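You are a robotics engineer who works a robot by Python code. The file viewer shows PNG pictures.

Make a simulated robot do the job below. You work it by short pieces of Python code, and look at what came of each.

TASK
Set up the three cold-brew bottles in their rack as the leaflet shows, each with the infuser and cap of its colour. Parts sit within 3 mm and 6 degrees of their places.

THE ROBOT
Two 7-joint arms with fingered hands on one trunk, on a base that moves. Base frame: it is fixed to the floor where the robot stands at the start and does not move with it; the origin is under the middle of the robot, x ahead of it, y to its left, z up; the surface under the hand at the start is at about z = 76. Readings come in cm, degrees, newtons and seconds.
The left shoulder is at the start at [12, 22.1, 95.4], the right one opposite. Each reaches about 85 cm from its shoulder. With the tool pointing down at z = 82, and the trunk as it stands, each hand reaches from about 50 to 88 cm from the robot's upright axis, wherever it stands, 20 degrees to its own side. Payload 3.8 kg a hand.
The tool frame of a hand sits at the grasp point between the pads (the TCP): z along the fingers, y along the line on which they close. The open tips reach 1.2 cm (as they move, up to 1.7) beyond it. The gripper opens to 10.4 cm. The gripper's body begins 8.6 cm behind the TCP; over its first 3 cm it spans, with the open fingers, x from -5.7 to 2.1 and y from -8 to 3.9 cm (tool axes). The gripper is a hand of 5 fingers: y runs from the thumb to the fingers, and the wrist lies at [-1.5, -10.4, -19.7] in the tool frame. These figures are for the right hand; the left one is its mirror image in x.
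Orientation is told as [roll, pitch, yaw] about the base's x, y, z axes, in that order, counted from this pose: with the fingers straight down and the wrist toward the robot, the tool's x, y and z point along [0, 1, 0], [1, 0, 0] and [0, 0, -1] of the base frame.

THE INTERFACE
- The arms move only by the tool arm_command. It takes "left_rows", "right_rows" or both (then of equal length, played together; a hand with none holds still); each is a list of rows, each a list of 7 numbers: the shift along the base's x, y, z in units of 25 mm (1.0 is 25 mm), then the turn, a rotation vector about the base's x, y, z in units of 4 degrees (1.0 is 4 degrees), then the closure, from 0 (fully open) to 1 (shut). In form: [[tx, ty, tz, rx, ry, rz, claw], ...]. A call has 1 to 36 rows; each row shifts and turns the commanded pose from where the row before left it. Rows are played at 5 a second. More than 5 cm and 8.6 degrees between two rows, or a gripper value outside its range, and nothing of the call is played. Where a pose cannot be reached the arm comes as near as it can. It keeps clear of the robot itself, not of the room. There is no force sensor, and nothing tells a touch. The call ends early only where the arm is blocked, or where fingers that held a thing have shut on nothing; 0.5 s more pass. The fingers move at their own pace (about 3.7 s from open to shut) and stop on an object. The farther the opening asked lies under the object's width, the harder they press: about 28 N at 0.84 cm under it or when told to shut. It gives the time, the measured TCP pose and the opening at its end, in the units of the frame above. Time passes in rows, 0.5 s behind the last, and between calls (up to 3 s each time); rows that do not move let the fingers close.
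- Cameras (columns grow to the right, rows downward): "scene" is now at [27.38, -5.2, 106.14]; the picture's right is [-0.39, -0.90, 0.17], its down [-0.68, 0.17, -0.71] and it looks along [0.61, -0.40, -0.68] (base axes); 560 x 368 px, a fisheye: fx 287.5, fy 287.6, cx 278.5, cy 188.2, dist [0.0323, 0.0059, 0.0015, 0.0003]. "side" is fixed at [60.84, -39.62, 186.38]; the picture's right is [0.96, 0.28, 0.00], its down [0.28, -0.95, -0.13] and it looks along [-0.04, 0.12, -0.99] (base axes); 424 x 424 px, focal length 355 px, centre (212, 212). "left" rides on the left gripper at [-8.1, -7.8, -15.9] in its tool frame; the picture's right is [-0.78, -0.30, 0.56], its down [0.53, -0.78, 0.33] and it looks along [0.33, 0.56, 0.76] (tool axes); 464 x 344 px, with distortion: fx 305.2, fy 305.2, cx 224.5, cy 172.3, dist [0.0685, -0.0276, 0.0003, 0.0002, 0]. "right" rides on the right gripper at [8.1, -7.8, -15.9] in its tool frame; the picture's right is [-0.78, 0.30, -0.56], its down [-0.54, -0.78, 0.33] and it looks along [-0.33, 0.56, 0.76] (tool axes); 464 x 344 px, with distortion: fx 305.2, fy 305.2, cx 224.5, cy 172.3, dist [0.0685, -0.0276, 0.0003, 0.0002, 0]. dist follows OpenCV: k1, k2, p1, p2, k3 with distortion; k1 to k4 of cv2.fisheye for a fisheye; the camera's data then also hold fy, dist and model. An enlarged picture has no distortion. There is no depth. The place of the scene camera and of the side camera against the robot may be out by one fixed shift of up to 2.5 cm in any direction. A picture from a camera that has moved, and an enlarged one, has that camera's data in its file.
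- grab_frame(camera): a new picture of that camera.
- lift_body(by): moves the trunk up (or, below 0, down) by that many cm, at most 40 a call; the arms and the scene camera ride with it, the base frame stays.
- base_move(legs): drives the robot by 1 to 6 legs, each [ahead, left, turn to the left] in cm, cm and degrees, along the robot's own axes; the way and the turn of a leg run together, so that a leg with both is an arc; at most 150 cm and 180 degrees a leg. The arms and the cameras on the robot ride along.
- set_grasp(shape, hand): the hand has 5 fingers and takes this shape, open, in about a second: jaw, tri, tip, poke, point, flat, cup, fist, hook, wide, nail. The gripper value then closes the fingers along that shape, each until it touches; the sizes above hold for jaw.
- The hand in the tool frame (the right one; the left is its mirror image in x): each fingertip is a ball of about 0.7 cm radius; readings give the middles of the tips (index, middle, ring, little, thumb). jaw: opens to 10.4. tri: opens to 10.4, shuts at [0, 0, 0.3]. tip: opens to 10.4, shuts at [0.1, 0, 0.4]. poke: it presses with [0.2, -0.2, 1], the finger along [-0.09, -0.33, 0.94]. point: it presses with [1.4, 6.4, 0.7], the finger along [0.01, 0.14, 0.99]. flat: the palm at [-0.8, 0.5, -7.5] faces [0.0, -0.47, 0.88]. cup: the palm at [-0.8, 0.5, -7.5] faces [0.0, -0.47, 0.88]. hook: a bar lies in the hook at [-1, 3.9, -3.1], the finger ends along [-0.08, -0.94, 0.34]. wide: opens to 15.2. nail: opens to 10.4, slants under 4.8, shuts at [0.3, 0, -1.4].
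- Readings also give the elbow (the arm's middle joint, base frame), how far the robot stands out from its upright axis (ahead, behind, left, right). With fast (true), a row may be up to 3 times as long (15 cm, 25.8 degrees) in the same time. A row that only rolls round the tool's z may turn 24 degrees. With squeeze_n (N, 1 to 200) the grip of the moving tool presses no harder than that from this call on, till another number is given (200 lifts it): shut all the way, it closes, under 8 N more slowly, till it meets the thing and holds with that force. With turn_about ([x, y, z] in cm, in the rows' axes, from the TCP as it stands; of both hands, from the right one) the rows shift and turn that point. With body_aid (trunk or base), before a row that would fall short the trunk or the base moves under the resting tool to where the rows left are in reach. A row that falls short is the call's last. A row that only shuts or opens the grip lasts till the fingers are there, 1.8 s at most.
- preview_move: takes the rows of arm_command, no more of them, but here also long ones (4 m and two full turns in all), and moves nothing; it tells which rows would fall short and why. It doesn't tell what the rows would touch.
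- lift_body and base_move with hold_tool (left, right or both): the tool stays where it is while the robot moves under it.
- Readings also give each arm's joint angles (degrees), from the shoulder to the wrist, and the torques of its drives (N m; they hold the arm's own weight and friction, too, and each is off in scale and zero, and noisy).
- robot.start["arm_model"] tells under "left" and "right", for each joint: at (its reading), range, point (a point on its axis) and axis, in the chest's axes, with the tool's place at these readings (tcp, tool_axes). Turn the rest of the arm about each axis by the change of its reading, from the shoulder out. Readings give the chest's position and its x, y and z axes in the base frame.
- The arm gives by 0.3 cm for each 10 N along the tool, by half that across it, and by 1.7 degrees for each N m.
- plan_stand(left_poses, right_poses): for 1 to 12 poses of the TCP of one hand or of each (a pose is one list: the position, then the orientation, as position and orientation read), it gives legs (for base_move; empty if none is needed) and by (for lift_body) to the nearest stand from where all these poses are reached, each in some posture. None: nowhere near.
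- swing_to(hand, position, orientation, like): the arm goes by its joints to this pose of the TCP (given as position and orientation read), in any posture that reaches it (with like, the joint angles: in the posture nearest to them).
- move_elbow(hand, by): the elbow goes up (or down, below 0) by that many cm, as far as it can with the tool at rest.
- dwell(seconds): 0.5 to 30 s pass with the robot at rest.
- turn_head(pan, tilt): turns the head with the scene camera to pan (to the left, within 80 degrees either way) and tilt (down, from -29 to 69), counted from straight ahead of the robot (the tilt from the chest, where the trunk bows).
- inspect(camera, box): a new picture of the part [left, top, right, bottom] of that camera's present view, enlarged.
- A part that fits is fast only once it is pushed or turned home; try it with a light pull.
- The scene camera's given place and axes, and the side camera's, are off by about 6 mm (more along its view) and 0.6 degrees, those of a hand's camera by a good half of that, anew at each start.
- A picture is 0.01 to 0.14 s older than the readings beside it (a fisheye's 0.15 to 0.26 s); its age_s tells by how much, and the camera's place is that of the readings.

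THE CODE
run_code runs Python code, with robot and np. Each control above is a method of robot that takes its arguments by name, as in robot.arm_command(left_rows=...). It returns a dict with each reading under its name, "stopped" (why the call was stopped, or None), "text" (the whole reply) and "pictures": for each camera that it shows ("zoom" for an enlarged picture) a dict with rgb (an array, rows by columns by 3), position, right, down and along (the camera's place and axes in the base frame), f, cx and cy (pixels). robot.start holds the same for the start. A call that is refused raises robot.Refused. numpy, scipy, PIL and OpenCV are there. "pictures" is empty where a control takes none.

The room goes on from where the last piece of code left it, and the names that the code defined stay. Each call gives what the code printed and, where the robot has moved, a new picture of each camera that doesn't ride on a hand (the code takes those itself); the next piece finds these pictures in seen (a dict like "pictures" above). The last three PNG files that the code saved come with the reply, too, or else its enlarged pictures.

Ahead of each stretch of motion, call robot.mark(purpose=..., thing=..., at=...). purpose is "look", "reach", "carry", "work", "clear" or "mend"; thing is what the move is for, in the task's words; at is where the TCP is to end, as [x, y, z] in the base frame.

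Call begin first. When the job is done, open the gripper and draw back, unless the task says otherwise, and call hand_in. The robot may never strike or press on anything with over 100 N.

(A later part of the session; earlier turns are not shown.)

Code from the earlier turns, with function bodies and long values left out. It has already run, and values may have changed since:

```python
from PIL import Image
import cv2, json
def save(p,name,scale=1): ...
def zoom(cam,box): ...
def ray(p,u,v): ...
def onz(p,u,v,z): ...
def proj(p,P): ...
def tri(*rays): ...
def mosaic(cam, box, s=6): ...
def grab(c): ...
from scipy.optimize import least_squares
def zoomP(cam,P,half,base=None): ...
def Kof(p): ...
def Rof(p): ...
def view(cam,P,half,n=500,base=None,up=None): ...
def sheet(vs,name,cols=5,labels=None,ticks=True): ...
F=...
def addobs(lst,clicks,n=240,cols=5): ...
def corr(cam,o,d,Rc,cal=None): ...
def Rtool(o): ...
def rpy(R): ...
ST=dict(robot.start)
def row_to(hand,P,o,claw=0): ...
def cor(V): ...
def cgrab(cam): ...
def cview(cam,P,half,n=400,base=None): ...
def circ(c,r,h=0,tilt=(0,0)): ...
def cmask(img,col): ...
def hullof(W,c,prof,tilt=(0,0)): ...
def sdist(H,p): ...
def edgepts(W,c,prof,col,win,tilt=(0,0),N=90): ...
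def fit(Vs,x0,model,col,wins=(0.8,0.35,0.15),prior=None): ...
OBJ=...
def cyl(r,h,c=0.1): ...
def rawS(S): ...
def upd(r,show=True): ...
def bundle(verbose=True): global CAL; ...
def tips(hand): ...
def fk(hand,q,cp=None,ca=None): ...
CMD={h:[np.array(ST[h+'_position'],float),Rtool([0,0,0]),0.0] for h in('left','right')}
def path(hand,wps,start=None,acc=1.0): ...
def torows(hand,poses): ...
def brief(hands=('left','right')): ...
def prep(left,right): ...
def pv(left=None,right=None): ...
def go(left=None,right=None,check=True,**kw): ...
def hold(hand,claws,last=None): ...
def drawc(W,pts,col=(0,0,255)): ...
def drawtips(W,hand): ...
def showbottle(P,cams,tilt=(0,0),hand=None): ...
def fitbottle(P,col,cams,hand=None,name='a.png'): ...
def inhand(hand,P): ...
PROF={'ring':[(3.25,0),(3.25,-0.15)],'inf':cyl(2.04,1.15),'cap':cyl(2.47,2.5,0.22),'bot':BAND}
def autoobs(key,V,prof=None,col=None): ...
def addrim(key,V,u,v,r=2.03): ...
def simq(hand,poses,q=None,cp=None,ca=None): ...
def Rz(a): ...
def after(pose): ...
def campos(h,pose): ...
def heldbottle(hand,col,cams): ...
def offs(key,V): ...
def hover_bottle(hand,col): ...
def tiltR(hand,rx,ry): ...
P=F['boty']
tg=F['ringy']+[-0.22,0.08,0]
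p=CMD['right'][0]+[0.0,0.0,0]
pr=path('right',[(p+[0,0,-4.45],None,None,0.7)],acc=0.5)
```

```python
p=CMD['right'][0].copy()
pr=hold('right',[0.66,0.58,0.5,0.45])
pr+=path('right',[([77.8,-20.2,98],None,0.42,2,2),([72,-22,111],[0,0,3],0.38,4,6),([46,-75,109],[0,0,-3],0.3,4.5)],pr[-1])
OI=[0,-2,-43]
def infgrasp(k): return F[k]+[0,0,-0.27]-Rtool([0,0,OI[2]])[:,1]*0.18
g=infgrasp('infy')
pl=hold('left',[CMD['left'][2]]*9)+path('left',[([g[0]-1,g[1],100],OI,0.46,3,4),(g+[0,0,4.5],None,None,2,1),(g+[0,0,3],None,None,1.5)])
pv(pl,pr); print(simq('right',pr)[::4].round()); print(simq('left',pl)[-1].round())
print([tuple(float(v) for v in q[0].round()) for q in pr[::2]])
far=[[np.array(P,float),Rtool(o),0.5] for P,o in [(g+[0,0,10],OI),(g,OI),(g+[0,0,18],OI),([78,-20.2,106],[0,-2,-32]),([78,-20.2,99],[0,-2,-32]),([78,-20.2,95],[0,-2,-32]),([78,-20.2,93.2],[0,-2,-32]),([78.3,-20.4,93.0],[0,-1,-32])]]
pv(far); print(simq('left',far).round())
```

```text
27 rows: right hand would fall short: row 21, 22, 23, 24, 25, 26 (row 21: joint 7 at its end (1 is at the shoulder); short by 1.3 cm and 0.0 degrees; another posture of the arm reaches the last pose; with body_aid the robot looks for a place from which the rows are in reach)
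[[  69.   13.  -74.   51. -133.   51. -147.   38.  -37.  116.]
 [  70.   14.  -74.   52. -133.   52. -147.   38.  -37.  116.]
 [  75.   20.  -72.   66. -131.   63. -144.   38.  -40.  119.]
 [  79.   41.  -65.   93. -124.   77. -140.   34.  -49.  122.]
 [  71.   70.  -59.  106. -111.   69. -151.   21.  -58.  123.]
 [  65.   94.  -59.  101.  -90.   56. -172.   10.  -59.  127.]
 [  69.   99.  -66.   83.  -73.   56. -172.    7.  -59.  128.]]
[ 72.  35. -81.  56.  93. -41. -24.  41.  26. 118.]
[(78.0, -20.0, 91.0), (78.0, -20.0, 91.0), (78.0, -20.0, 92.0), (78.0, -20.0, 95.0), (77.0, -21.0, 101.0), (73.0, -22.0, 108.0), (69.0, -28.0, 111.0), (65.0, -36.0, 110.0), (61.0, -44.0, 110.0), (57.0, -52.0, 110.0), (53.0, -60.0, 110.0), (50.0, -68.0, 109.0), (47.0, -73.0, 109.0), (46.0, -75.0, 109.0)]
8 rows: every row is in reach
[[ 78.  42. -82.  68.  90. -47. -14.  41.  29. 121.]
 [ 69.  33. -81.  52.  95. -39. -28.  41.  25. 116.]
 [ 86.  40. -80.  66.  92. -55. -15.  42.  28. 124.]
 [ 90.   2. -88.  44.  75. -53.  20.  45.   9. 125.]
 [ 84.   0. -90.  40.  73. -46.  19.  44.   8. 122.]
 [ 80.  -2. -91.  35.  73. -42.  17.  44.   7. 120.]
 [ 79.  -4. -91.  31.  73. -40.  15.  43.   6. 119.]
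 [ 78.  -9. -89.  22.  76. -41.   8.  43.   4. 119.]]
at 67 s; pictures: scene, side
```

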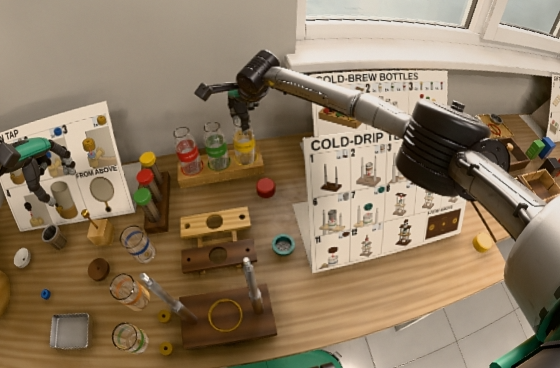

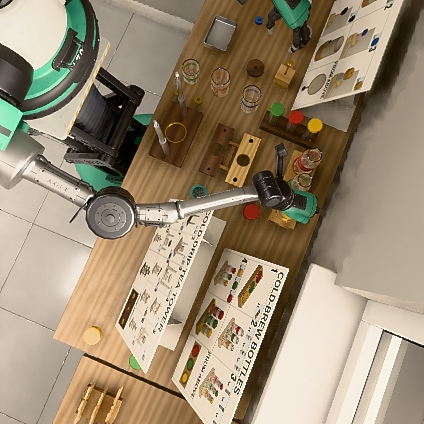

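```python
def cmask(img,col):
    h,s,v=cv2.split(cv2.cvtColor(cv2.GaussianBlur(img,(0,0),0.8),cv2.COLOR_RGB2HSV)); h=h.astype(int)
    if col=='r': m=((h<7)|(h>170))&(s>130)&(v>40)
    if col=='g': m=(h>36)&(h<68)&(s>80)&(v>25)
    if col=='y': m=(h>=18)&(h<30)&(s>205)&(v>90)
    if col=='Y': m=(h>=18)&(h<30)&(s>125)&(v>90)
    return cv2.morphologyEx(m.astype(np.uint8),cv2.MORPH_OPEN,np.ones((2,2),np.uint8))
out=[]
for k,col in(('capg','g'),('capy','Y')):
    Vs=[cview('side',OBJ[k],4.5,400)]+([cview('scene',OBJ[k],4.5,400)] if k=='capy' else [])
    x,e,Ws=fit(Vs,OBJ[k][:2],lambda x:([x[0],x[1],78.67],PROF['cap'],(0,0)),col); print(k,x,e); F[k]=np.r_[x,78.67]; out+=Ws
out.append(cview('side',[45,-72,78],14,400))
sheet(out,'a.png',4)
for yaw in(-6,-15,-25):
    ps=[[np.array(P,float),Rtool(o),0.5] for P,o in [([77.8,-20.2,100],[0,0,5]),([70,-24,111],[0,0,0]),([58,-50,110],[0,0,-20]),([47,-75,108],[0,0,-30]),([47,-75,95],[0,0,yaw-5]),([48,-74.5,85],[0,0,yaw]),([48,-74.5,77.7],[0,0,yaw])]]
    print(yaw); pv(None,ps)
    q0=np.array(ST['right_joint angles']); q0[4]+=180;q0[5]*=-1;q0[6]+=180
    print(simq('right',ps,q0)[3:].round())
```

```text
capg [ 47.99 -74.97] 0.01
capy [ 32.87 -72.13] 0.031
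-6
7 rows: right hand would fall short: row 5, 6, 7 (row 5: joint 7 at its end (1 is at the shoulder); short by 8.2 cm and 12.0 degrees; another posture of the arm reaches the last pose; with body_aid the robot looks for a place from which the rows are in reach)
[[ 65. 102. -66.  90.  85. -52.  17.   7. -59. 129.]
 [ 61.  95. -82.  78. 112. -33. -22.  10. -59. 126.]
 [ 54.  82. -87.  63. 135. -25. -48.  14. -59. 122.]
 [ 44.  70. -82.  48. 152. -25. -66.  18. -57. 117.]]
-15
7 rows: right hand would fall short: row 5, 6, 7 (row 5: joint 7 at its end (1 is at the shoulder); short by 3.4 cm and 3.0 degrees; another posture of the arm reaches the last pose; with body_aid the robot looks for a place from which the rows are in reach)
[[ 65. 102. -66.  90.  85. -52.  17.   7. -59. 129.]
 [ 59.  96. -80.  82.  97. -31.  -1.   9. -59. 127.]
 [ 53.  84. -86.  69. 117. -20. -23.  14. -59. 123.]
 [ 42.  73. -81.  54. 136. -17. -44.  17. -58. 118.]]
-25
7 rows: every row is in reach
[[ 65. 102. -66.  90.  85. -52.  17.   7. -59. 129.]
 [ 58.  96. -79.  86.  81. -32.  23.   9. -59. 127.]
 [ 52.  85. -85.  73.  89. -19.  13.  13. -59. 123.]
 [ 45.  74. -85.  60. 103. -12.  -1.  17. -58. 119.]]
at 67 s; pictures: scene, side, a.png
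```

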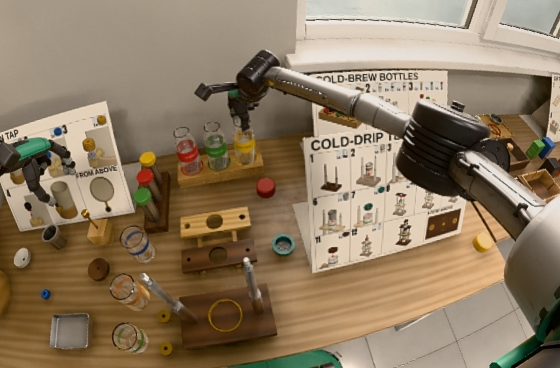

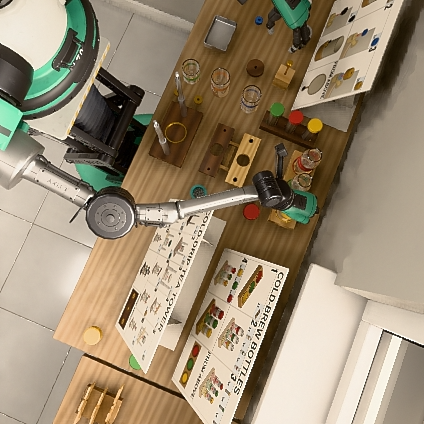

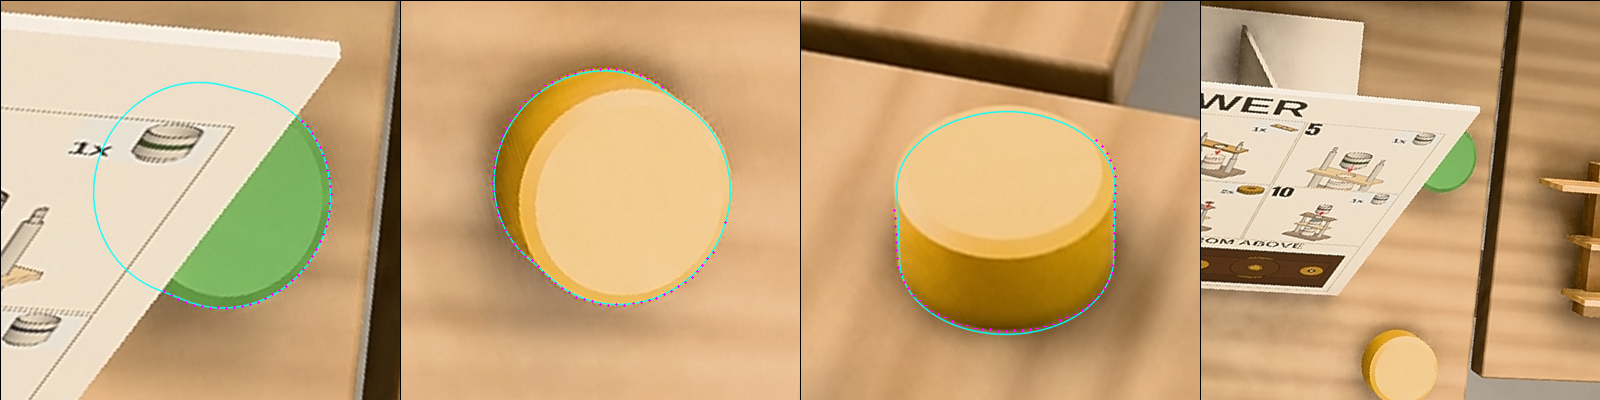

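```python
robot.mark(purpose='reach',thing='yellow infuser',at=[float(v) for v in g])
pr=hold('right',[0.66,0.58,0.5,0.45])
pr+=path('right',[([77.85,-20.2,98],None,0.42,2,2),([72,-22,111],[0,0,0],0.38,4,6),([46,-75,109],[0,0,-30],0.3,4.5)],pr[-1])
go(pl,pr)
def fitstatic(k,cams,hand=None,half=5,n=500,col=None,name='a.png'):
    Vs=[cview(c,F[k],half,n) for c in cams]; prof=PROF[k[:3]]
    x,e,Ws=fit(Vs,F[k],lambda x:(x[:3],prof,(0,0)),col or k[3],prior=[.02,.02,.3]); print(k,x,'was',F[k],e)
    for W in Ws:
        if hand: drawtips(W,hand)
    if name: sheet(Ws,name,3)
    return x,Ws
x,Ws=fitstatic('infy',('side','scene','left'),'left',7,600)
RV={c:[cview(cam,F['ring'+c]+[0,0,12.5],3,400) for cam in('side','scene')] for c in 'rgy'}
sheet([RV[c][i] for i in(0,1) for c in 'rgy'],'b.png',3)
```

```text
27 rows: every row is in reach
NOTE ["left joints allow a turn about the tool's z of: [30.0, -110.0]", "right joints allow a turn about the tool's z of: [100.0, 0.0]"]
left pos [78.04, 5.16, 91.02] cmd [78.31  5.25 91.1 ] ori [0.0, -1.9, -42.9] cmd [  0.  -2. -43.] gap 5.6 claw 0.46 
  tips [[-0.91, 3.46, 0.51], [0.86, 3.49, 0.47], [2.51, -0.65, -5.53], [3.73, -0.91, -6.26], [-0.02, -3.63, 0.27]] 
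  q [72.3, 35.9, -82.4, 58.0, 93.1, -40.9, -23.1] tau [17.25, 1.25, 7.29, 0.71, 0.17, 0.63, 0.13] elbow [41.42, 26.19, 118.02]
right pos [46.05, -74.97, 109.13] cmd [ 46. -75. 109.] ori [0.1, -0.1, -30.0] cmd [  0.   0. -30.] gap 7.12 claw 0.3 
  tips [[0.92, 4.3, 0.37], [-0.85, 4.29, 0.45], [-2.53, -0.71, -5.45], [-3.62, -0.77, -6.23], [0.07, -4.36, 0.33]] 
  q [60.3, 104.8, -61.6, 91.8, -92.6, 51.0, -162.8] tau [4.81, 7.8, 8.71, -0.65, -0.21, -0.79, 0.09] elbow [5.35, -58.91, 130.05]
t 74.9 chest [9.96, -7.98, 126.49] base [11.75, -8.48, -5.2]
infy [78.43  5.07 88.46] was [78.44  5.13 88.37] 0.028
at 75 s; pictures: scene, side, a.png, b.png
```

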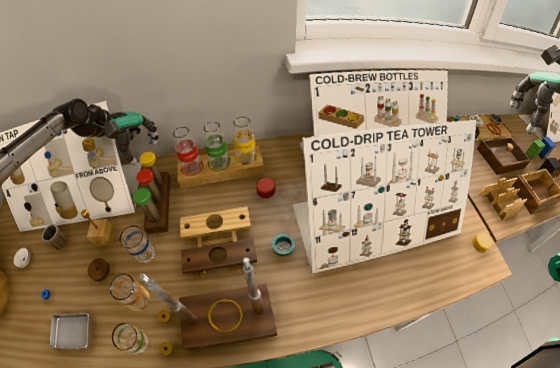

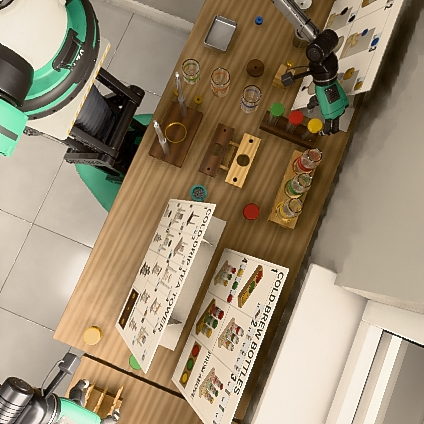

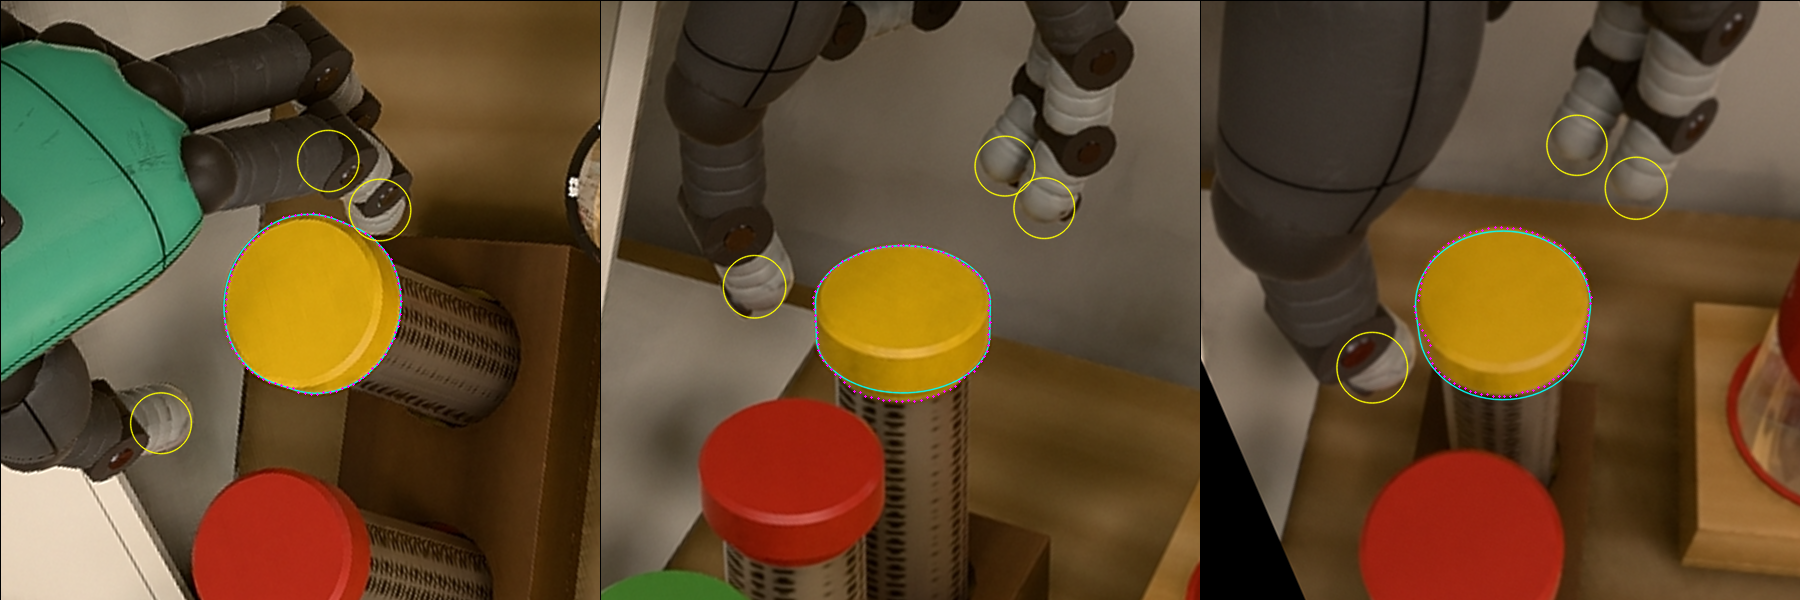

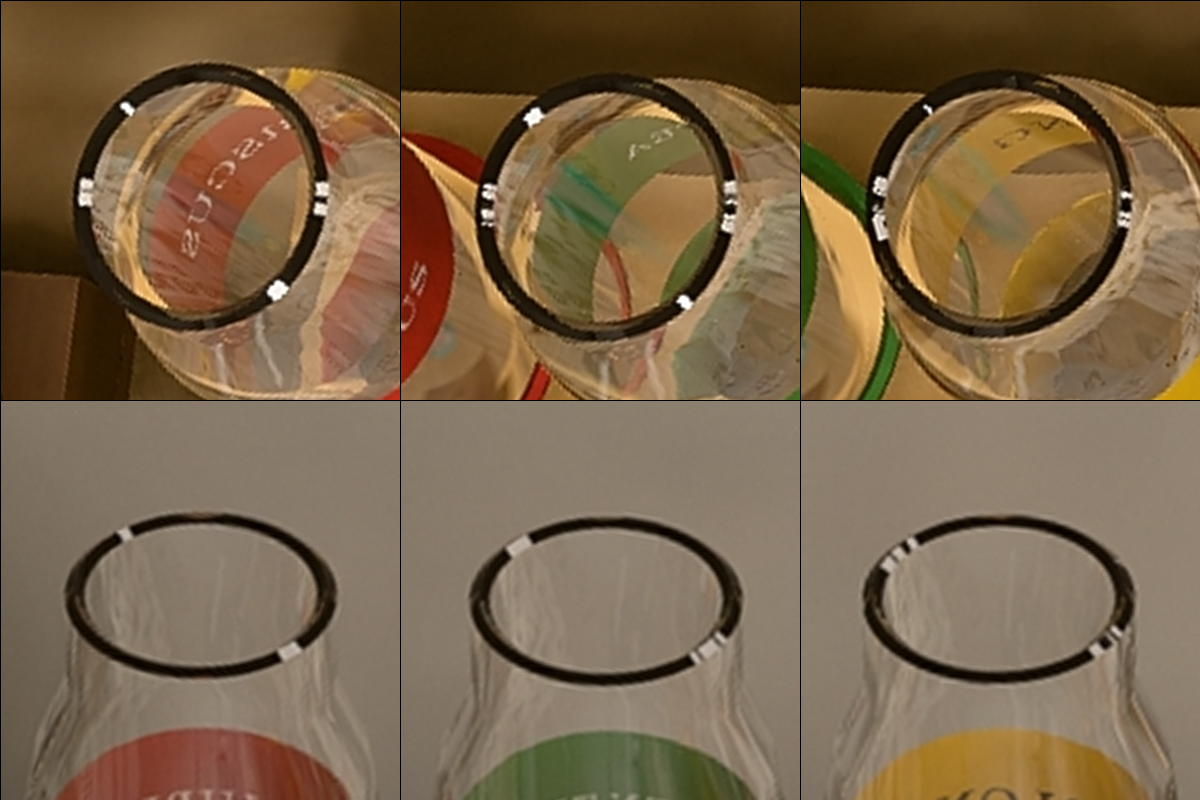

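```python
RIM={}
for c,a in {'r':[(202,197),(201,196)],'g':[(207,207),(206.5,201.5)],'y':[(200.5,204),(199,199.5)]}.items():
    rs=[]
    for V,uv in zip(RV[c],a):
        W=cor(V); P0=F['ring'+c]+[0,0,12.5]; cc=proj(W,circ(P0,2.03)); off=proj(W,P0)[0]-(cc.min(0)+cc.max(0))/2; rs.append(ray(W,*(np.array(uv)+off)))
    RIM[c],e=tri(*rs); print(c,RIM[c],e,RIM[c]-F['ring'+c])
p=CMD['left'][0]+[0.12,0.07,-3.02]
pl=path('left',[(p,None,0.48,1.0)],acc=0.6); pl+=hold('left',[0.54,0.6,0.66,0.76],pl[-1])
go(pl,squeeze_n=12)
x,Ws=fitstatic('infy',('side','scene','left'),'left',7,600)
```

```text
r [79.54 -5.2  92.6 ] [0.02, 0.02] [ 0.04 -0.02 12.57]
g [ 78.73 -12.83  92.61] [0.01, 0.01] [-0.12 -0.1  12.59]
y [ 78.11 -20.28  92.62] [0.02, 0.02] [-0.06  0.01 12.59]
9 rows: every row is in reach
NOTE ["left joints allow a turn about the tool's z of: [20.0, 0.0]"]
left pos [78.21, 5.4, 88.03] cmd [78.43  5.32 88.08] ori [0.0, -1.9, -42.9] cmd [  0.  -2. -43.] gap 3.55 claw 0.76 
  tips [[-0.9, 2.52, 0.38], [0.98, 2.52, 0.26], [2.5, -0.74, -6.19], [3.57, -0.65, -6.7], [0.08, -2.48, 0.27]] 
  q [69.1, 33.0, -80.9, 52.4, 94.5, -39.1, -28.0] tau [17.9, 1.38, 6.8, 0.86, 0.23, 0.57, 0.17] elbow [41.45, 24.64, 116.27]
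t 78.1 chest [9.96, -7.97, 126.49] base [11.75, -8.48, -5.2]
infy [78.36  5.13 88.48] was [78.44  5.13 88.37] 0.028
at 78 s; pictures: scene, side, a.png
```

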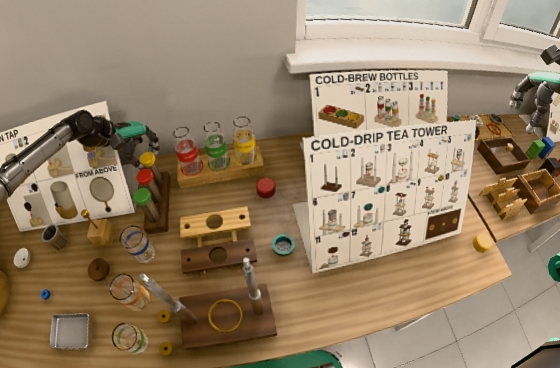

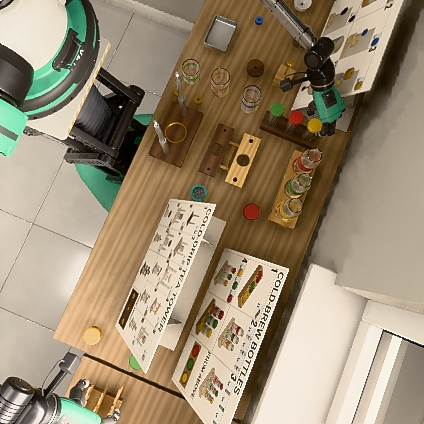

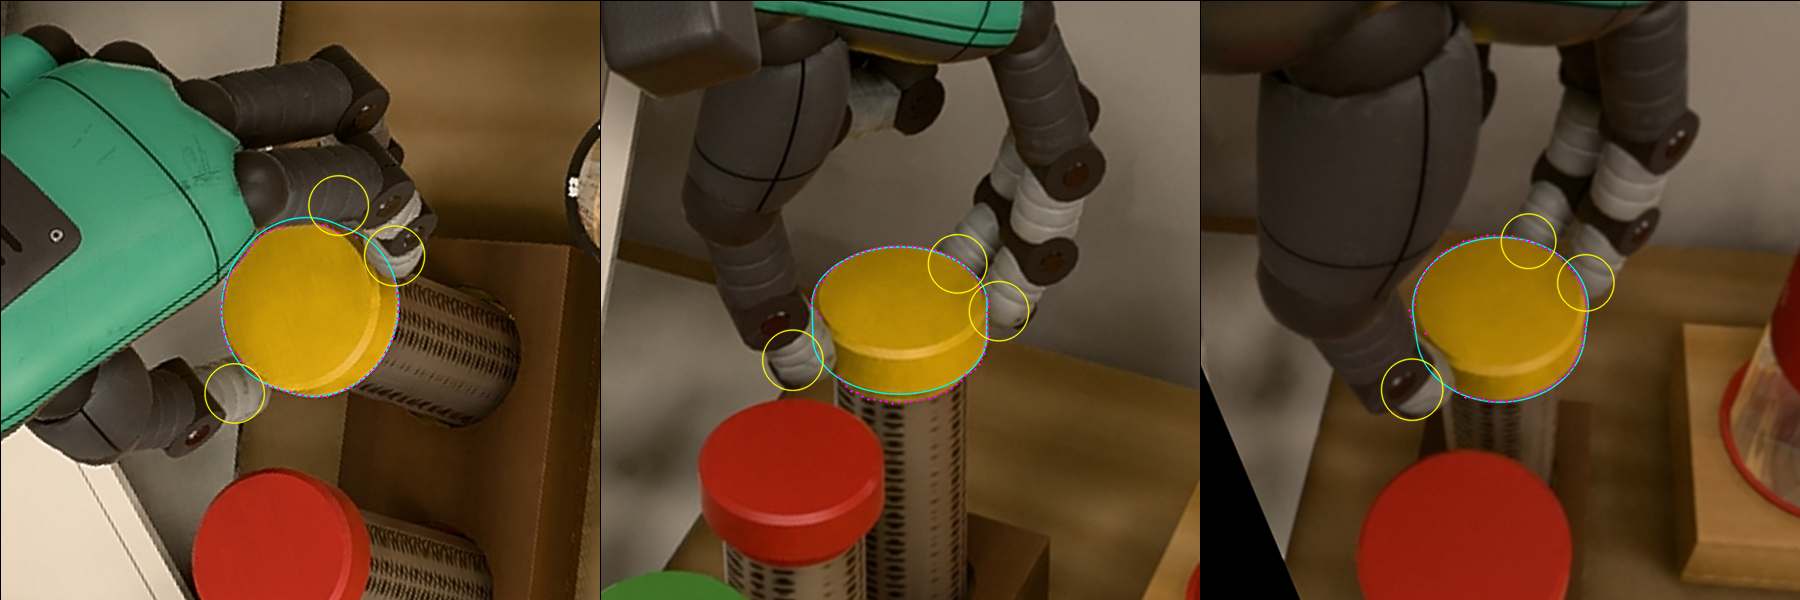

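```python
OY=[0,-2,-32]
tg=RIM['y']-Rtool([0,0,OY[2]])[:,1]*0.2+[0.12,0.07,0]; tg[2]=105.6
robot.mark(purpose='carry',thing='yellow infuser',at=[float(tg[0]),float(tg[1]),93.5])
p=CMD['left'][0].copy()
pl=path('left',[(p+[0,0,3.5],None,None,1.0),([p[0],p[1],108],None,None,2.5,3),([tg[0],tg[1],107.5],OY,None,2.8,1.5),(tg,None,None,1.2)],acc=0.6)
go(pl)
def hover_inf(col,L=11.7,rb=1.55,hand='left',free=False):
    T=np.array(ST[hand+'_position']); R=Rtool(ST[hand+'_orientation']); P0=T+R@[0,0.2,-0.35]
    cams=('side','scene',hand)
    Vs=[cview(c,P0-[0,0,7.5],8.5,700) for c in cams]
    top,e,W1=fit(Vs,P0,lambda x:(x[:3],PROF['inf'],(0,0)),col,prior=[.05,.05,.2])
    print('top',top,e,'inhand',inhand(hand,top),'rim',RIM[col])
    for W in W1:
        drawc(W,circ(top,rb,-L)); drawc(W,circ(RIM[col],2.03),(255,255,0))
    sheet(W1,'a.png',3); return top,Vs
top,Vs=hover_inf('y')
```

```text
23 rows: every row is in reach
NOTE ["left joints allow a turn about the tool's z of: [20.0, -50.0]"]
left pos [77.8, -20.13, 105.56] cmd [ 78.06 -20.11 105.6 ] ori [-0.1, -2.1, -32.0] cmd [  0.  -2. -32.] gap 3.65 claw 0.76 
  tips [[-0.9, 2.52, 0.38], [0.94, 2.54, 0.41], [2.48, -0.46, -6.58], [3.69, -0.56, -6.96], [0.08, -2.48, 0.27]] 
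  q [91.2, 3.4, -90.4, 46.3, 76.4, -51.6, 21.1] tau [19.3, 0.22, 6.4, -0.34, -0.32, 0.74, 0.19] elbow [45.09, 9.47, 125.55]
t 83.0 chest [9.98, -7.96, 126.46] base [11.75, -8.47, -5.2]
top [ 77.85 -20.21 106.05] 0.024 inhand [-0.04  0.1  -0.49] rim [ 78.11 -20.28  92.62]
at 83 s; pictures: scene, side
```

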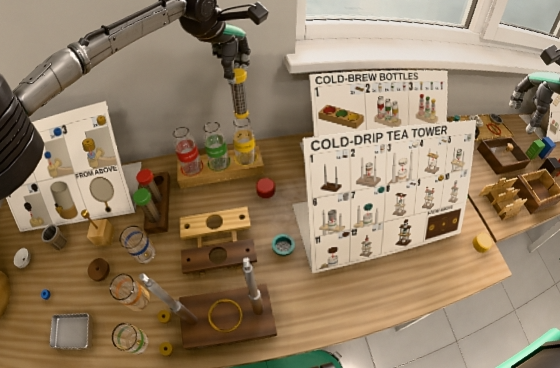

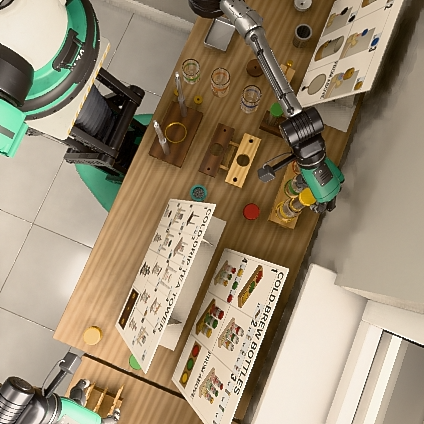

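```python
def low_inf(col,top,hand='left',L=11.7,rb=1.55,hb=0.9,free=False):
    Vs=[cview(c,RIM[col]+[0,0,1.5],4,600) for c in('side','scene',hand)]
    if free: x,e,Ws=fit(Vs,list(top-[0,0,L])+[rb,hb],lambda x:(x[:3],[(x[3]-0.1,0),(x[3],0.1),(x[3],x[4])],(0,0)),col)
    else:
        x,e,Ws=fit(Vs[:2],top-[0,0,L],lambda x:(x[:3],[(rb-0.1,0),(rb,0.1),(rb,hb)],(0,0)),col,prior=[.003,.003,.3]); Ws.append(cor(Vs[2])); drawc(Ws[2],circ(x[:3],rb,0.1),(0,255,255))
    for W in Ws: drawc(W,circ(RIM[col],2.03),(255,255,0))
    print('bottom',x,e,'rim-bottom',RIM[col]-x[:3],'rim-top',RIM[col]-top); sheet(Ws,'b.png',3); return x[:3]
bot=low_inf('y',top,free=True)
Image.open('a.png').resize((1800,600)).save('a.png')
```

```text
bottom [ 77.77 -20.37  94.91   1.66   0.1 ] 0.025 rim-bottom [ 0.34  0.09 -2.3 ] rim-top [  0.27  -0.07 -13.43]
at 83 s; pictures: b.png, a.png
```

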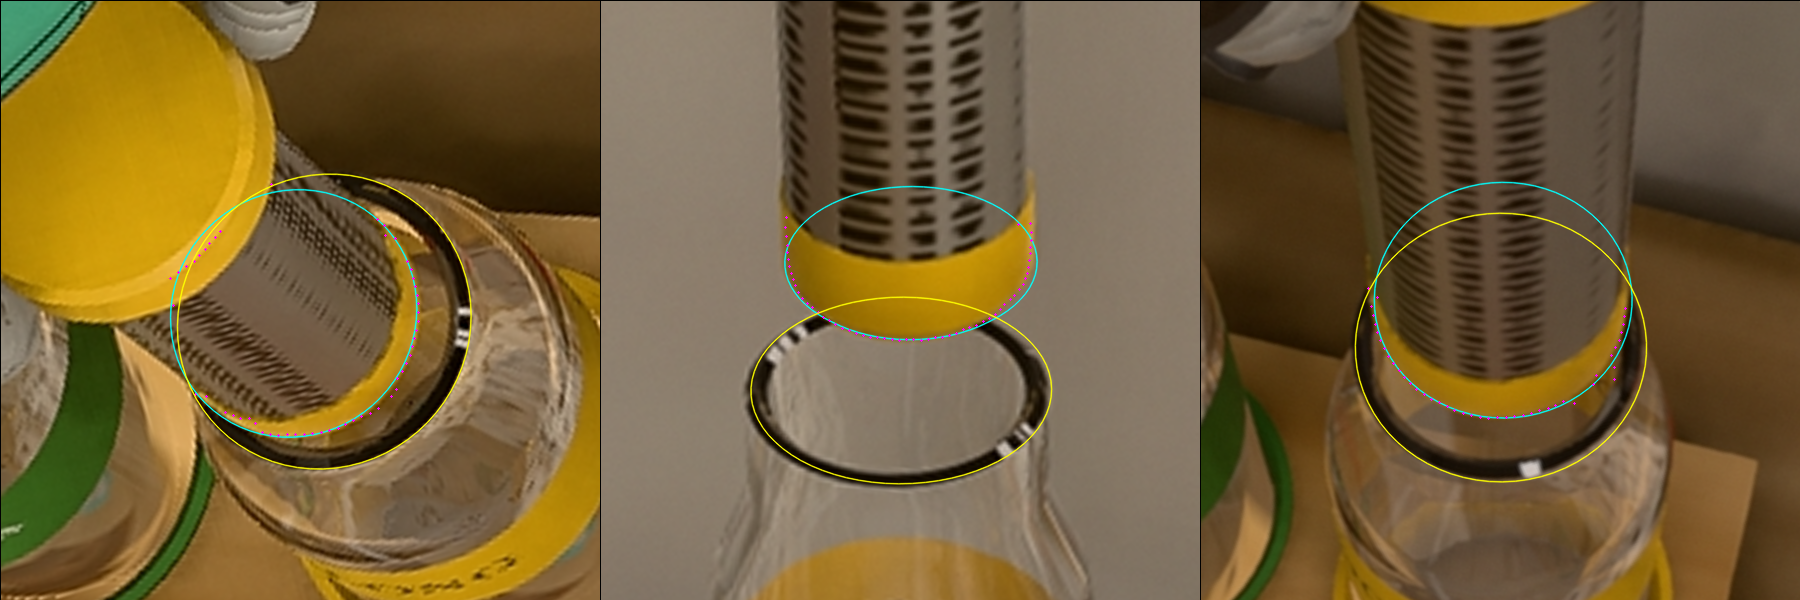

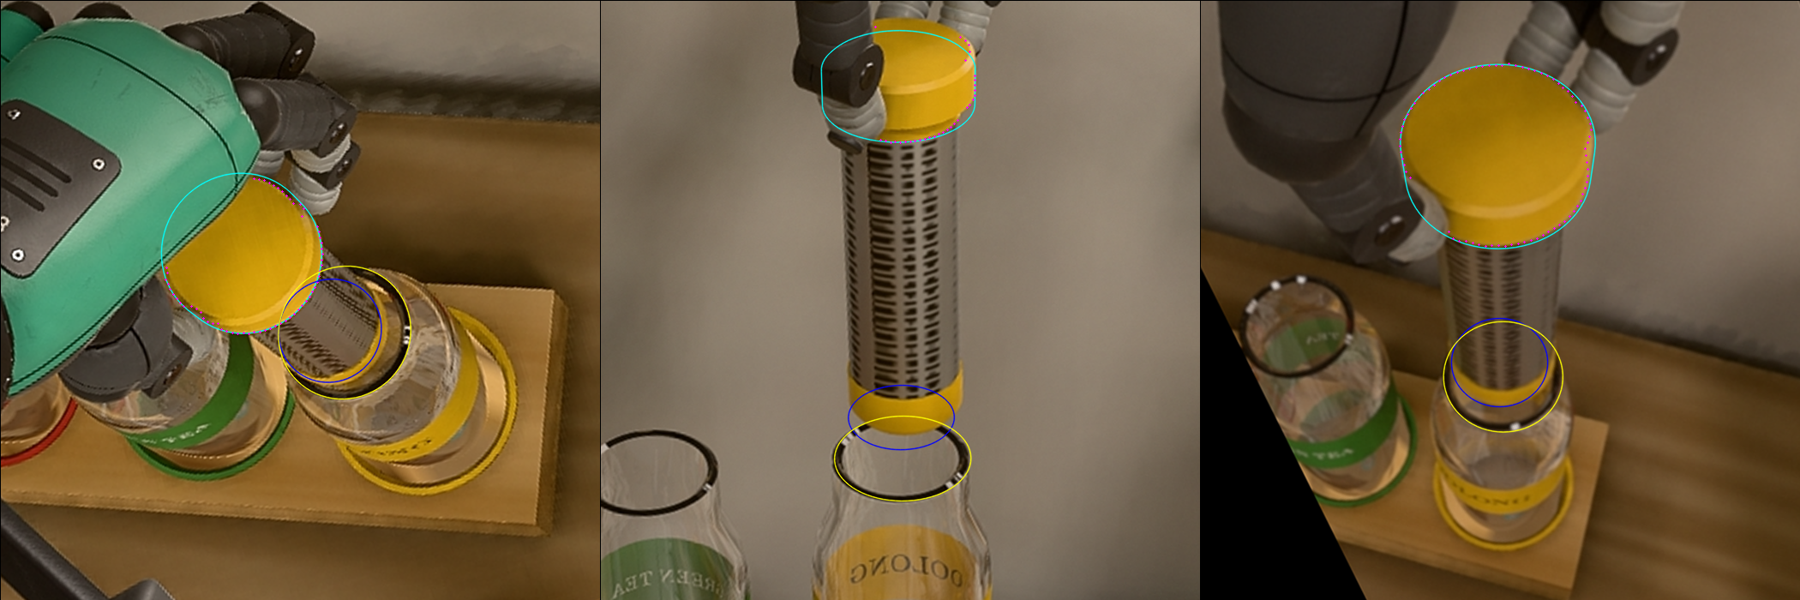

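```python
PROF['inf']=cyl(2.04,1.15)+[(1.66,-1.7)]
def arcfit(Vs,P0,r,col,zprior=0.02):
    Ws=[cor(V) for V in Vs]; x=np.array(P0,float)
    for win in(0.7,0.3,0.15):
        E=[]
        for W in Ws:
            C=circ(x,r); v=W['position']-x; v[2]=0; v/=np.linalg.norm(v); sel=(C-x)@v>0.25*r
            uv=proj(W,C); tn=np.roll(uv,-1,0)-np.roll(uv,1,0); nr=np.stack([tn[:,1],-tn[:,0]],1); nr/=np.linalg.norm(nr,axis=1)[:,None]; nr*=np.sign(((uv-uv.mean(0))*nr).sum(1))[:,None]
            sc=W['f']/np.linalg.norm(x-W['position']); m=cv2.GaussianBlur(cmask(W['rgb'],col).astype(np.float32),(0,0),1.5)
            lab=cv2.GaussianBlur(cv2.cvtColor(W['rgb'],cv2.COLOR_RGB2LAB).astype(np.float32),(0,0),1.5); t=np.arange(-win*sc,win*sc,.5); e=[]
            for a,b in zip(uv[sel],nr[sel]):
                q=(a+t[:,None]*b).astype(np.float32); mv=cv2.remap(m,q[None,:,0],q[None,:,1],1)[0]; lv=cv2.remap(lab,q[None,:,0],q[None,:,1],1)[0]
                idx=np.where((mv[:-1]<.5)&(mv[1:]>=.5))[0]
                if len(idx):
                    i=idx[np.argmin(abs(t[idx]))]; g_=np.linalg.norm(np.diff(lv[:,1:],axis=0),axis=1); lo=max(i-8,0); e.append(q[lo+np.argmax(g_[lo:i+8])])
            E.append((np.array(e).reshape(-1,2),sc))
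        s=least_squares(lambda y:np.concatenate([sdist(hullof(W,y,[(r,0)])[0],e)/sc for W,(e,sc) in zip(Ws,E) if len(e)]+[(y-P0)*[.003,.003,zprior]]),x,loss='cauchy',f_scale=win/4); x=s.x
    for W,(e,sc) in zip(Ws,E):
        drawc(W,circ(x,r),(0,255,255))
        for q in e: cv2.circle(W['ov'],tuple(np.round(q).astype(int)),1,(255,0,255),-1)
    return x,round(float(np.median(abs(s.fun))),3),Ws
def meas_inf(col,hand='left',D=10.0):
    T=np.array(ST[hand+'_position']); R=Rtool(ST[hand+'_orientation']); P0=T+R@[0,0.2,-0.5]; cams=('side','scene',hand)
    top,e,W1=fit([cview(c,P0-[0,0,.5],4,400) for c in cams],P0,lambda x:(x[:3],PROF['inf'],(0,0)),col,prior=[.05,.05,.2])
    bot,e2,W2=arcfit([cview(c,(top-[0,0,D]+RIM[col])/2,4,400) for c in cams],top-[0,0,D],1.6,col)
    for W in W2: drawc(W,circ(RIM[col],2.03),(255,255,0))
    print('top',top,e,'foot',bot,e2,'\nrim-top',RIM[col]-top,'rim-foot',RIM[col]-bot,'tilt',np.degrees((top-bot)[:2]/D)); sheet(W1+W2,'a.png',3); return top,bot
top,bot=meas_inf('y')
```

```text
top [ 77.76 -20.29 106.43] 0.042 foot [ 77.73 -20.33  96.26] 0.016 
rim-top [  0.35   0.01 -13.81] rim-foot [ 0.38  0.04 -3.64] tilt [0.18 0.2 ]
at 83 s; pictures: a.png
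```

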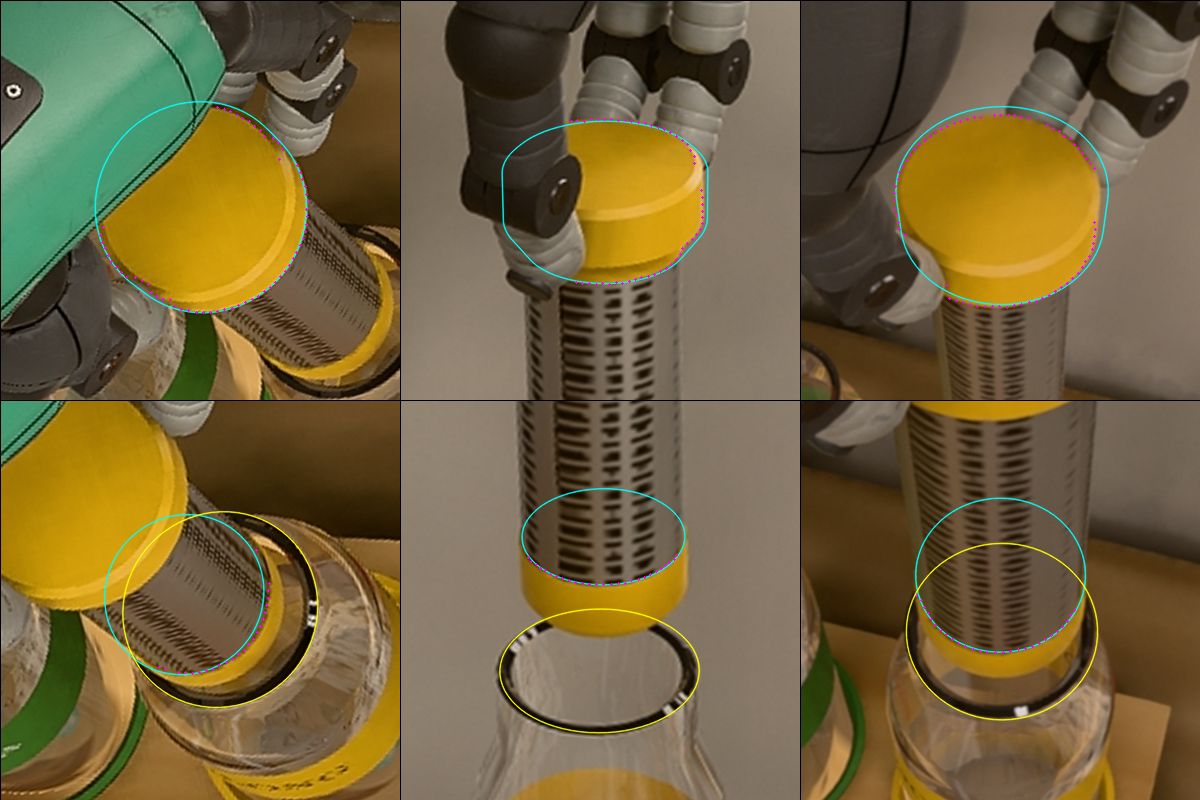

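```python
p=CMD['left'][0]+[0.37,0.06,-1.4]
go(path('left',[(p,None,None,0.7)],acc=0.5))
top,bot=meas_inf('y',D=10.1)
```

```text
4 rows: every row is in reach
NOTE ["left joints allow a turn about the tool's z of: [20.0, -50.0]"]
left pos [78.23, -20.22, 104.22] cmd [ 78.43 -20.05 104.2 ] ori [-0.1, -2.1, -32.0] cmd [  0.  -2. -32.] gap 3.65 claw 0.76 
  tips [[-0.9, 2.52, 0.38], [0.94, 2.54, 0.41], [2.48, -0.46, -6.58], [3.69, -0.56, -6.96], [0.08, -2.48, 0.27]] 
  q [89.7, 2.3, -90.3, 43.9, 76.1, -50.4, 19.9] tau [19.21, -0.58, 6.27, -0.58, -0.21, 0.76, 0.15] elbow [44.98, 9.24, 124.82]
t 84.1 chest [9.98, -7.99, 126.47] base [11.75, -8.48, -5.2]
top [ 78.15 -20.23 104.77] 0.037 foot [ 78.39 -20.31  94.35] 0.007 
rim-top [ -0.04  -0.05 -12.15] rim-foot [-0.27  0.03 -1.73] tilt [-1.33  0.49]
at 84 s; pictures: scene, side, a.png
```

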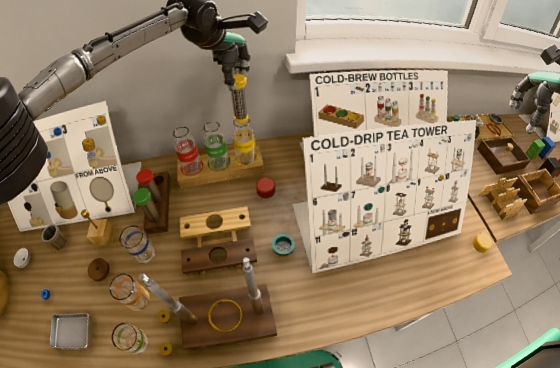

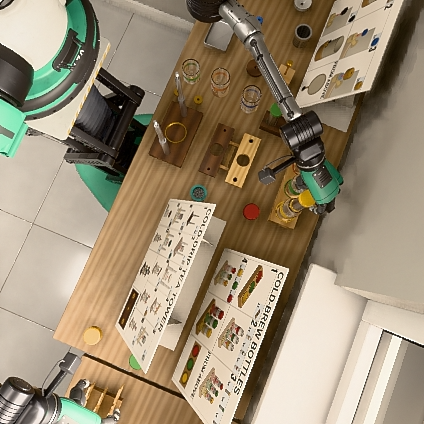

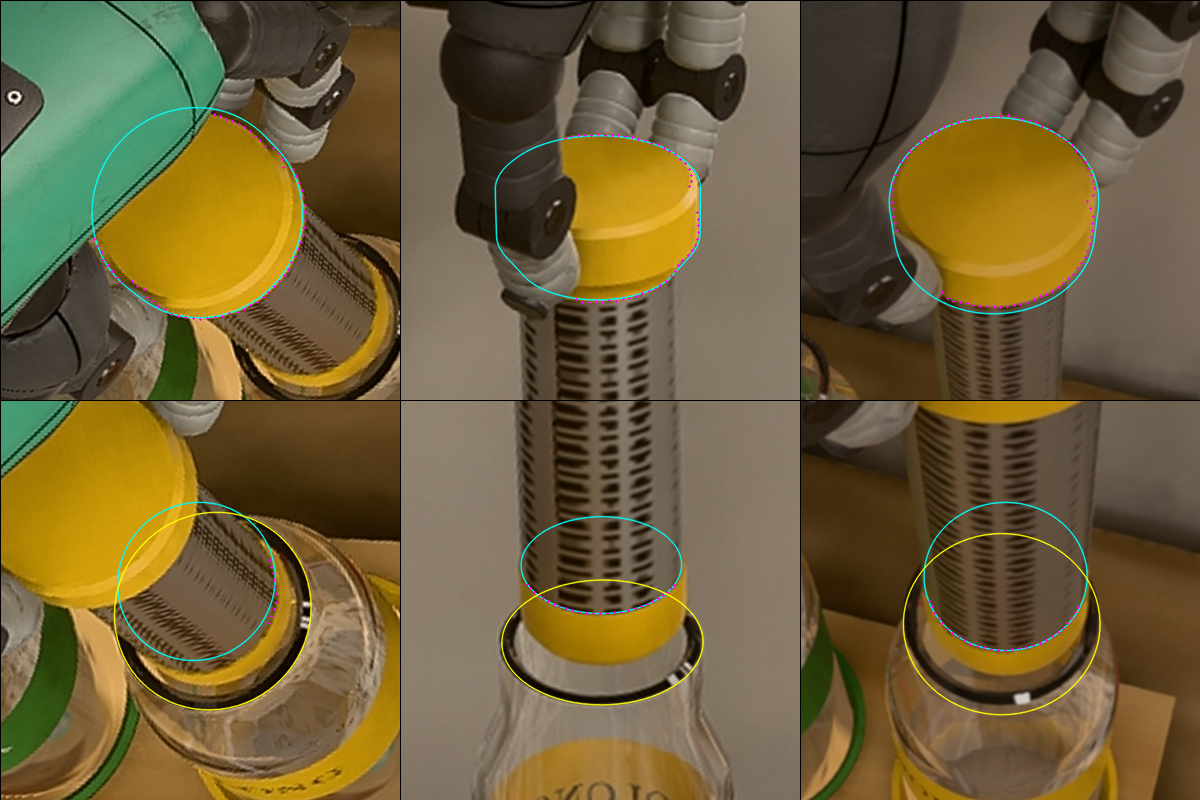

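```python
def meas_inf(col,hand='left',D=10.15):
    T=np.array(ST[hand+'_position']); R=Rtool(ST[hand+'_orientation']); P0=T+R@[0,0.2,-0.5]; cams=('side','scene')
    top,e,W1=fit([cview(c,P0-[0,0,.5],4,400) for c in cams],P0,lambda x:(x[:3],PROF['inf'],(0,0)),col,prior=[.05,.05,.1])
    bot,e2,W2=arcfit([cview(c,(top-[0,0,D]+RIM[col])/2,4,400) for c in cams],top-[0,0,D],1.6,col)
    for W in W2: drawc(W,circ(RIM[col],2.03),(255,255,0))
    print('top',top,e,'foot',bot,e2,'\nrim-top',RIM[col]-top,'rim-foot',RIM[col]-bot,'tilt',np.degrees((top-bot)[:2]/D)); sheet(W1+W2,'a.png',4); return top,bot
PROF['inf']=cyl(2.02,1.15,0.13)+[(1.66,-1.7)]
top,bot=meas_inf('y')
d=(RIM['y']-bot)[:2]; assert np.linalg.norm(d)<0.16
p=CMD['left'][0]+np.r_[d*0.7,0]
go(path('left',[(p+[0,0,-0.4],None,None,0.5),(p+[0,0,-3.2],None,None,0.6)],acc=0.5))
def lookat(P,half,cams,n=500,name='a.png',rim=None):
    Ws=[cor(V) for V in [cview(c,P,half,n) for c in cams] if V is not None]
    if rim:
        for W in Ws: drawc(W,circ(RIM[rim],2.03),(255,255,0))
    sheet(Ws,name,len(Ws)); return Ws
Ws=lookat(RIM['y']+[0,0,3],8,('side','scene','left'),rim='y')
```

```text
top [ 78.1  -20.27 104.81] 0.03 foot [ 78.12 -20.35  94.54] 0.015 
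rim-top [  0.01  -0.01 -12.19] rim-foot [-0.01  0.07 -1.92] tilt [-0.12  0.48]
7 rows: every row is in reach
NOTE ["left joints allow a turn about the tool's z of: [20.0, -40.0]"]
left pos [78.25, -20.09, 101.06] cmd [ 78.43 -20.   101.  ] ori [-0.1, -2.1, -32.0] cmd [  0.  -2. -32.] gap 3.65 claw 0.76 
  tips [[-0.9, 2.52, 0.38], [0.94, 2.54, 0.41], [2.48, -0.46, -6.58], [3.69, -0.56, -6.96], [0.08, -2.48, 0.27]] 
  q [86.6, 1.2, -90.5, 41.6, 74.8, -47.6, 19.2] tau [19.2, -0.78, 5.76, -0.48, -0.27, 0.81, 0.18] elbow [44.78, 8.53, 123.22]
t 85.8 chest [9.97, -7.99, 126.47] base [11.75, -8.48, -5.2]
at 86 s; pictures: scene, side, a.png
```

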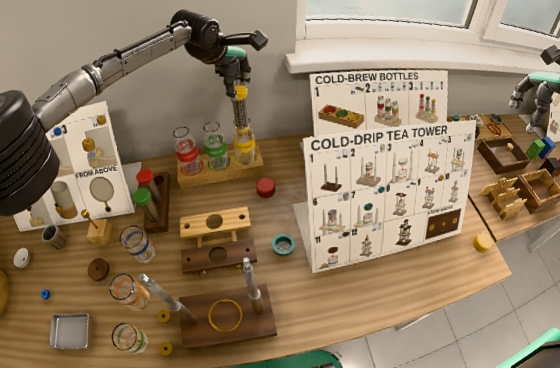

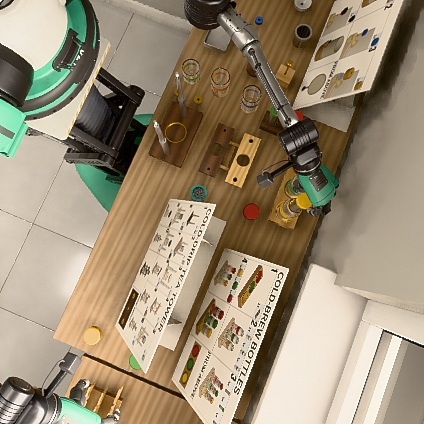

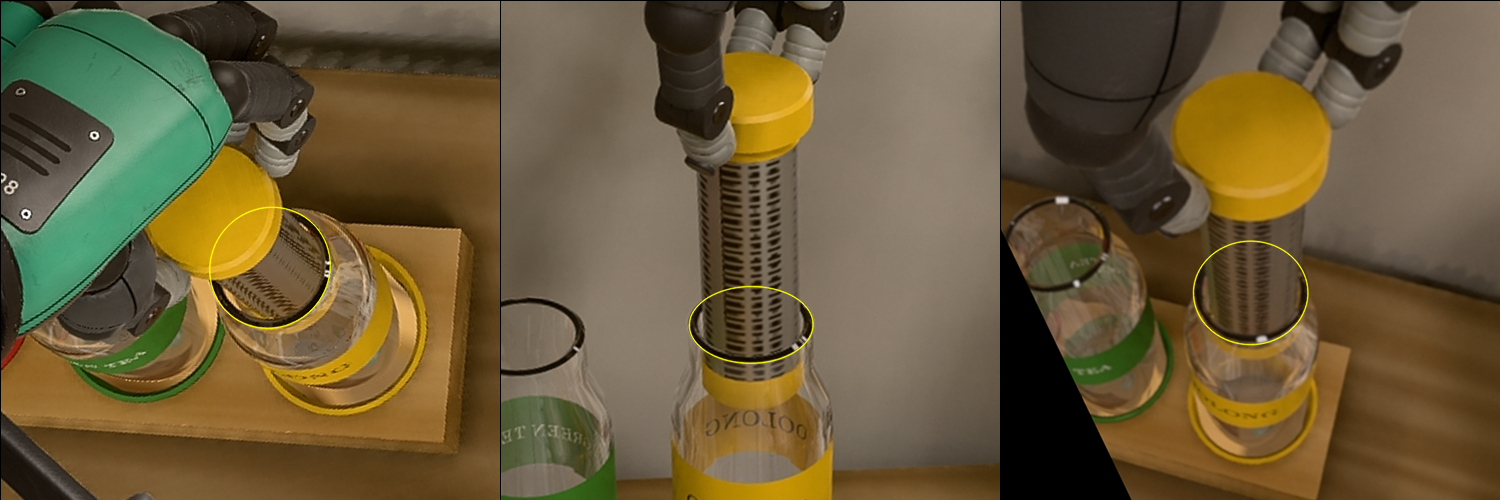

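```python
p=CMD['left'][0].copy()
go(path('left',[(p+[0,-0.03,-6.3],None,None,1.5),(p+[0,-0.04,-7.75],None,None,0.5)],acc=0.5))
def headfit(col,z=93.9,prof='inf',cams=('side','scene'),name='a.png'):
    P0=np.r_[RIM[col][:2],z]
    top,e,W1=fit([cview(c,P0-[0,0,1],4.5,450) for c in cams],P0,lambda x:(x[:3],PROF[prof],(0,0)),col,prior=[.05,.05,.02]); print(col,'top',top,'rel rim',top-RIM[col],e)
    if name: sheet(W1,name,len(W1))
    return top,W1
top,W1=headfit('y'); sheet(W1+[cview('left',RIM['y'],4.5,450)],'a.png',3)
```

```text
10 rows: every row is in reach
NOTE ["left joints allow a turn about the tool's z of: [0.0, -30.0]"]
left pos [78.29, -20.24, 93.36] cmd [ 78.43 -20.04  93.25] ori [-0.1, -2.1, -31.9] cmd [  0.  -2. -32.] gap 3.67 claw 0.76 
  tips [[-0.9, 2.52, 0.38], [0.94, 2.54, 0.41], [2.48, -0.46, -6.58], [3.69, -0.56, -6.96], [0.08, -2.48, 0.27]] 
  q [78.6, -3.6, -90.0, 31.6, 72.8, -40.4, 14.6] tau [18.17, -0.82, 4.11, 0.07, -0.26, 0.56, 0.18] elbow [43.54, 6.22, 119.5]
t 88.3 chest [9.93, -7.99, 126.47] base [11.75, -8.48, -5.2]
y top [ 78.24 -20.3   93.86] rel rim [ 0.13 -0.02  1.24] 0.012
at 88 s; pictures: scene, side, a.png
```

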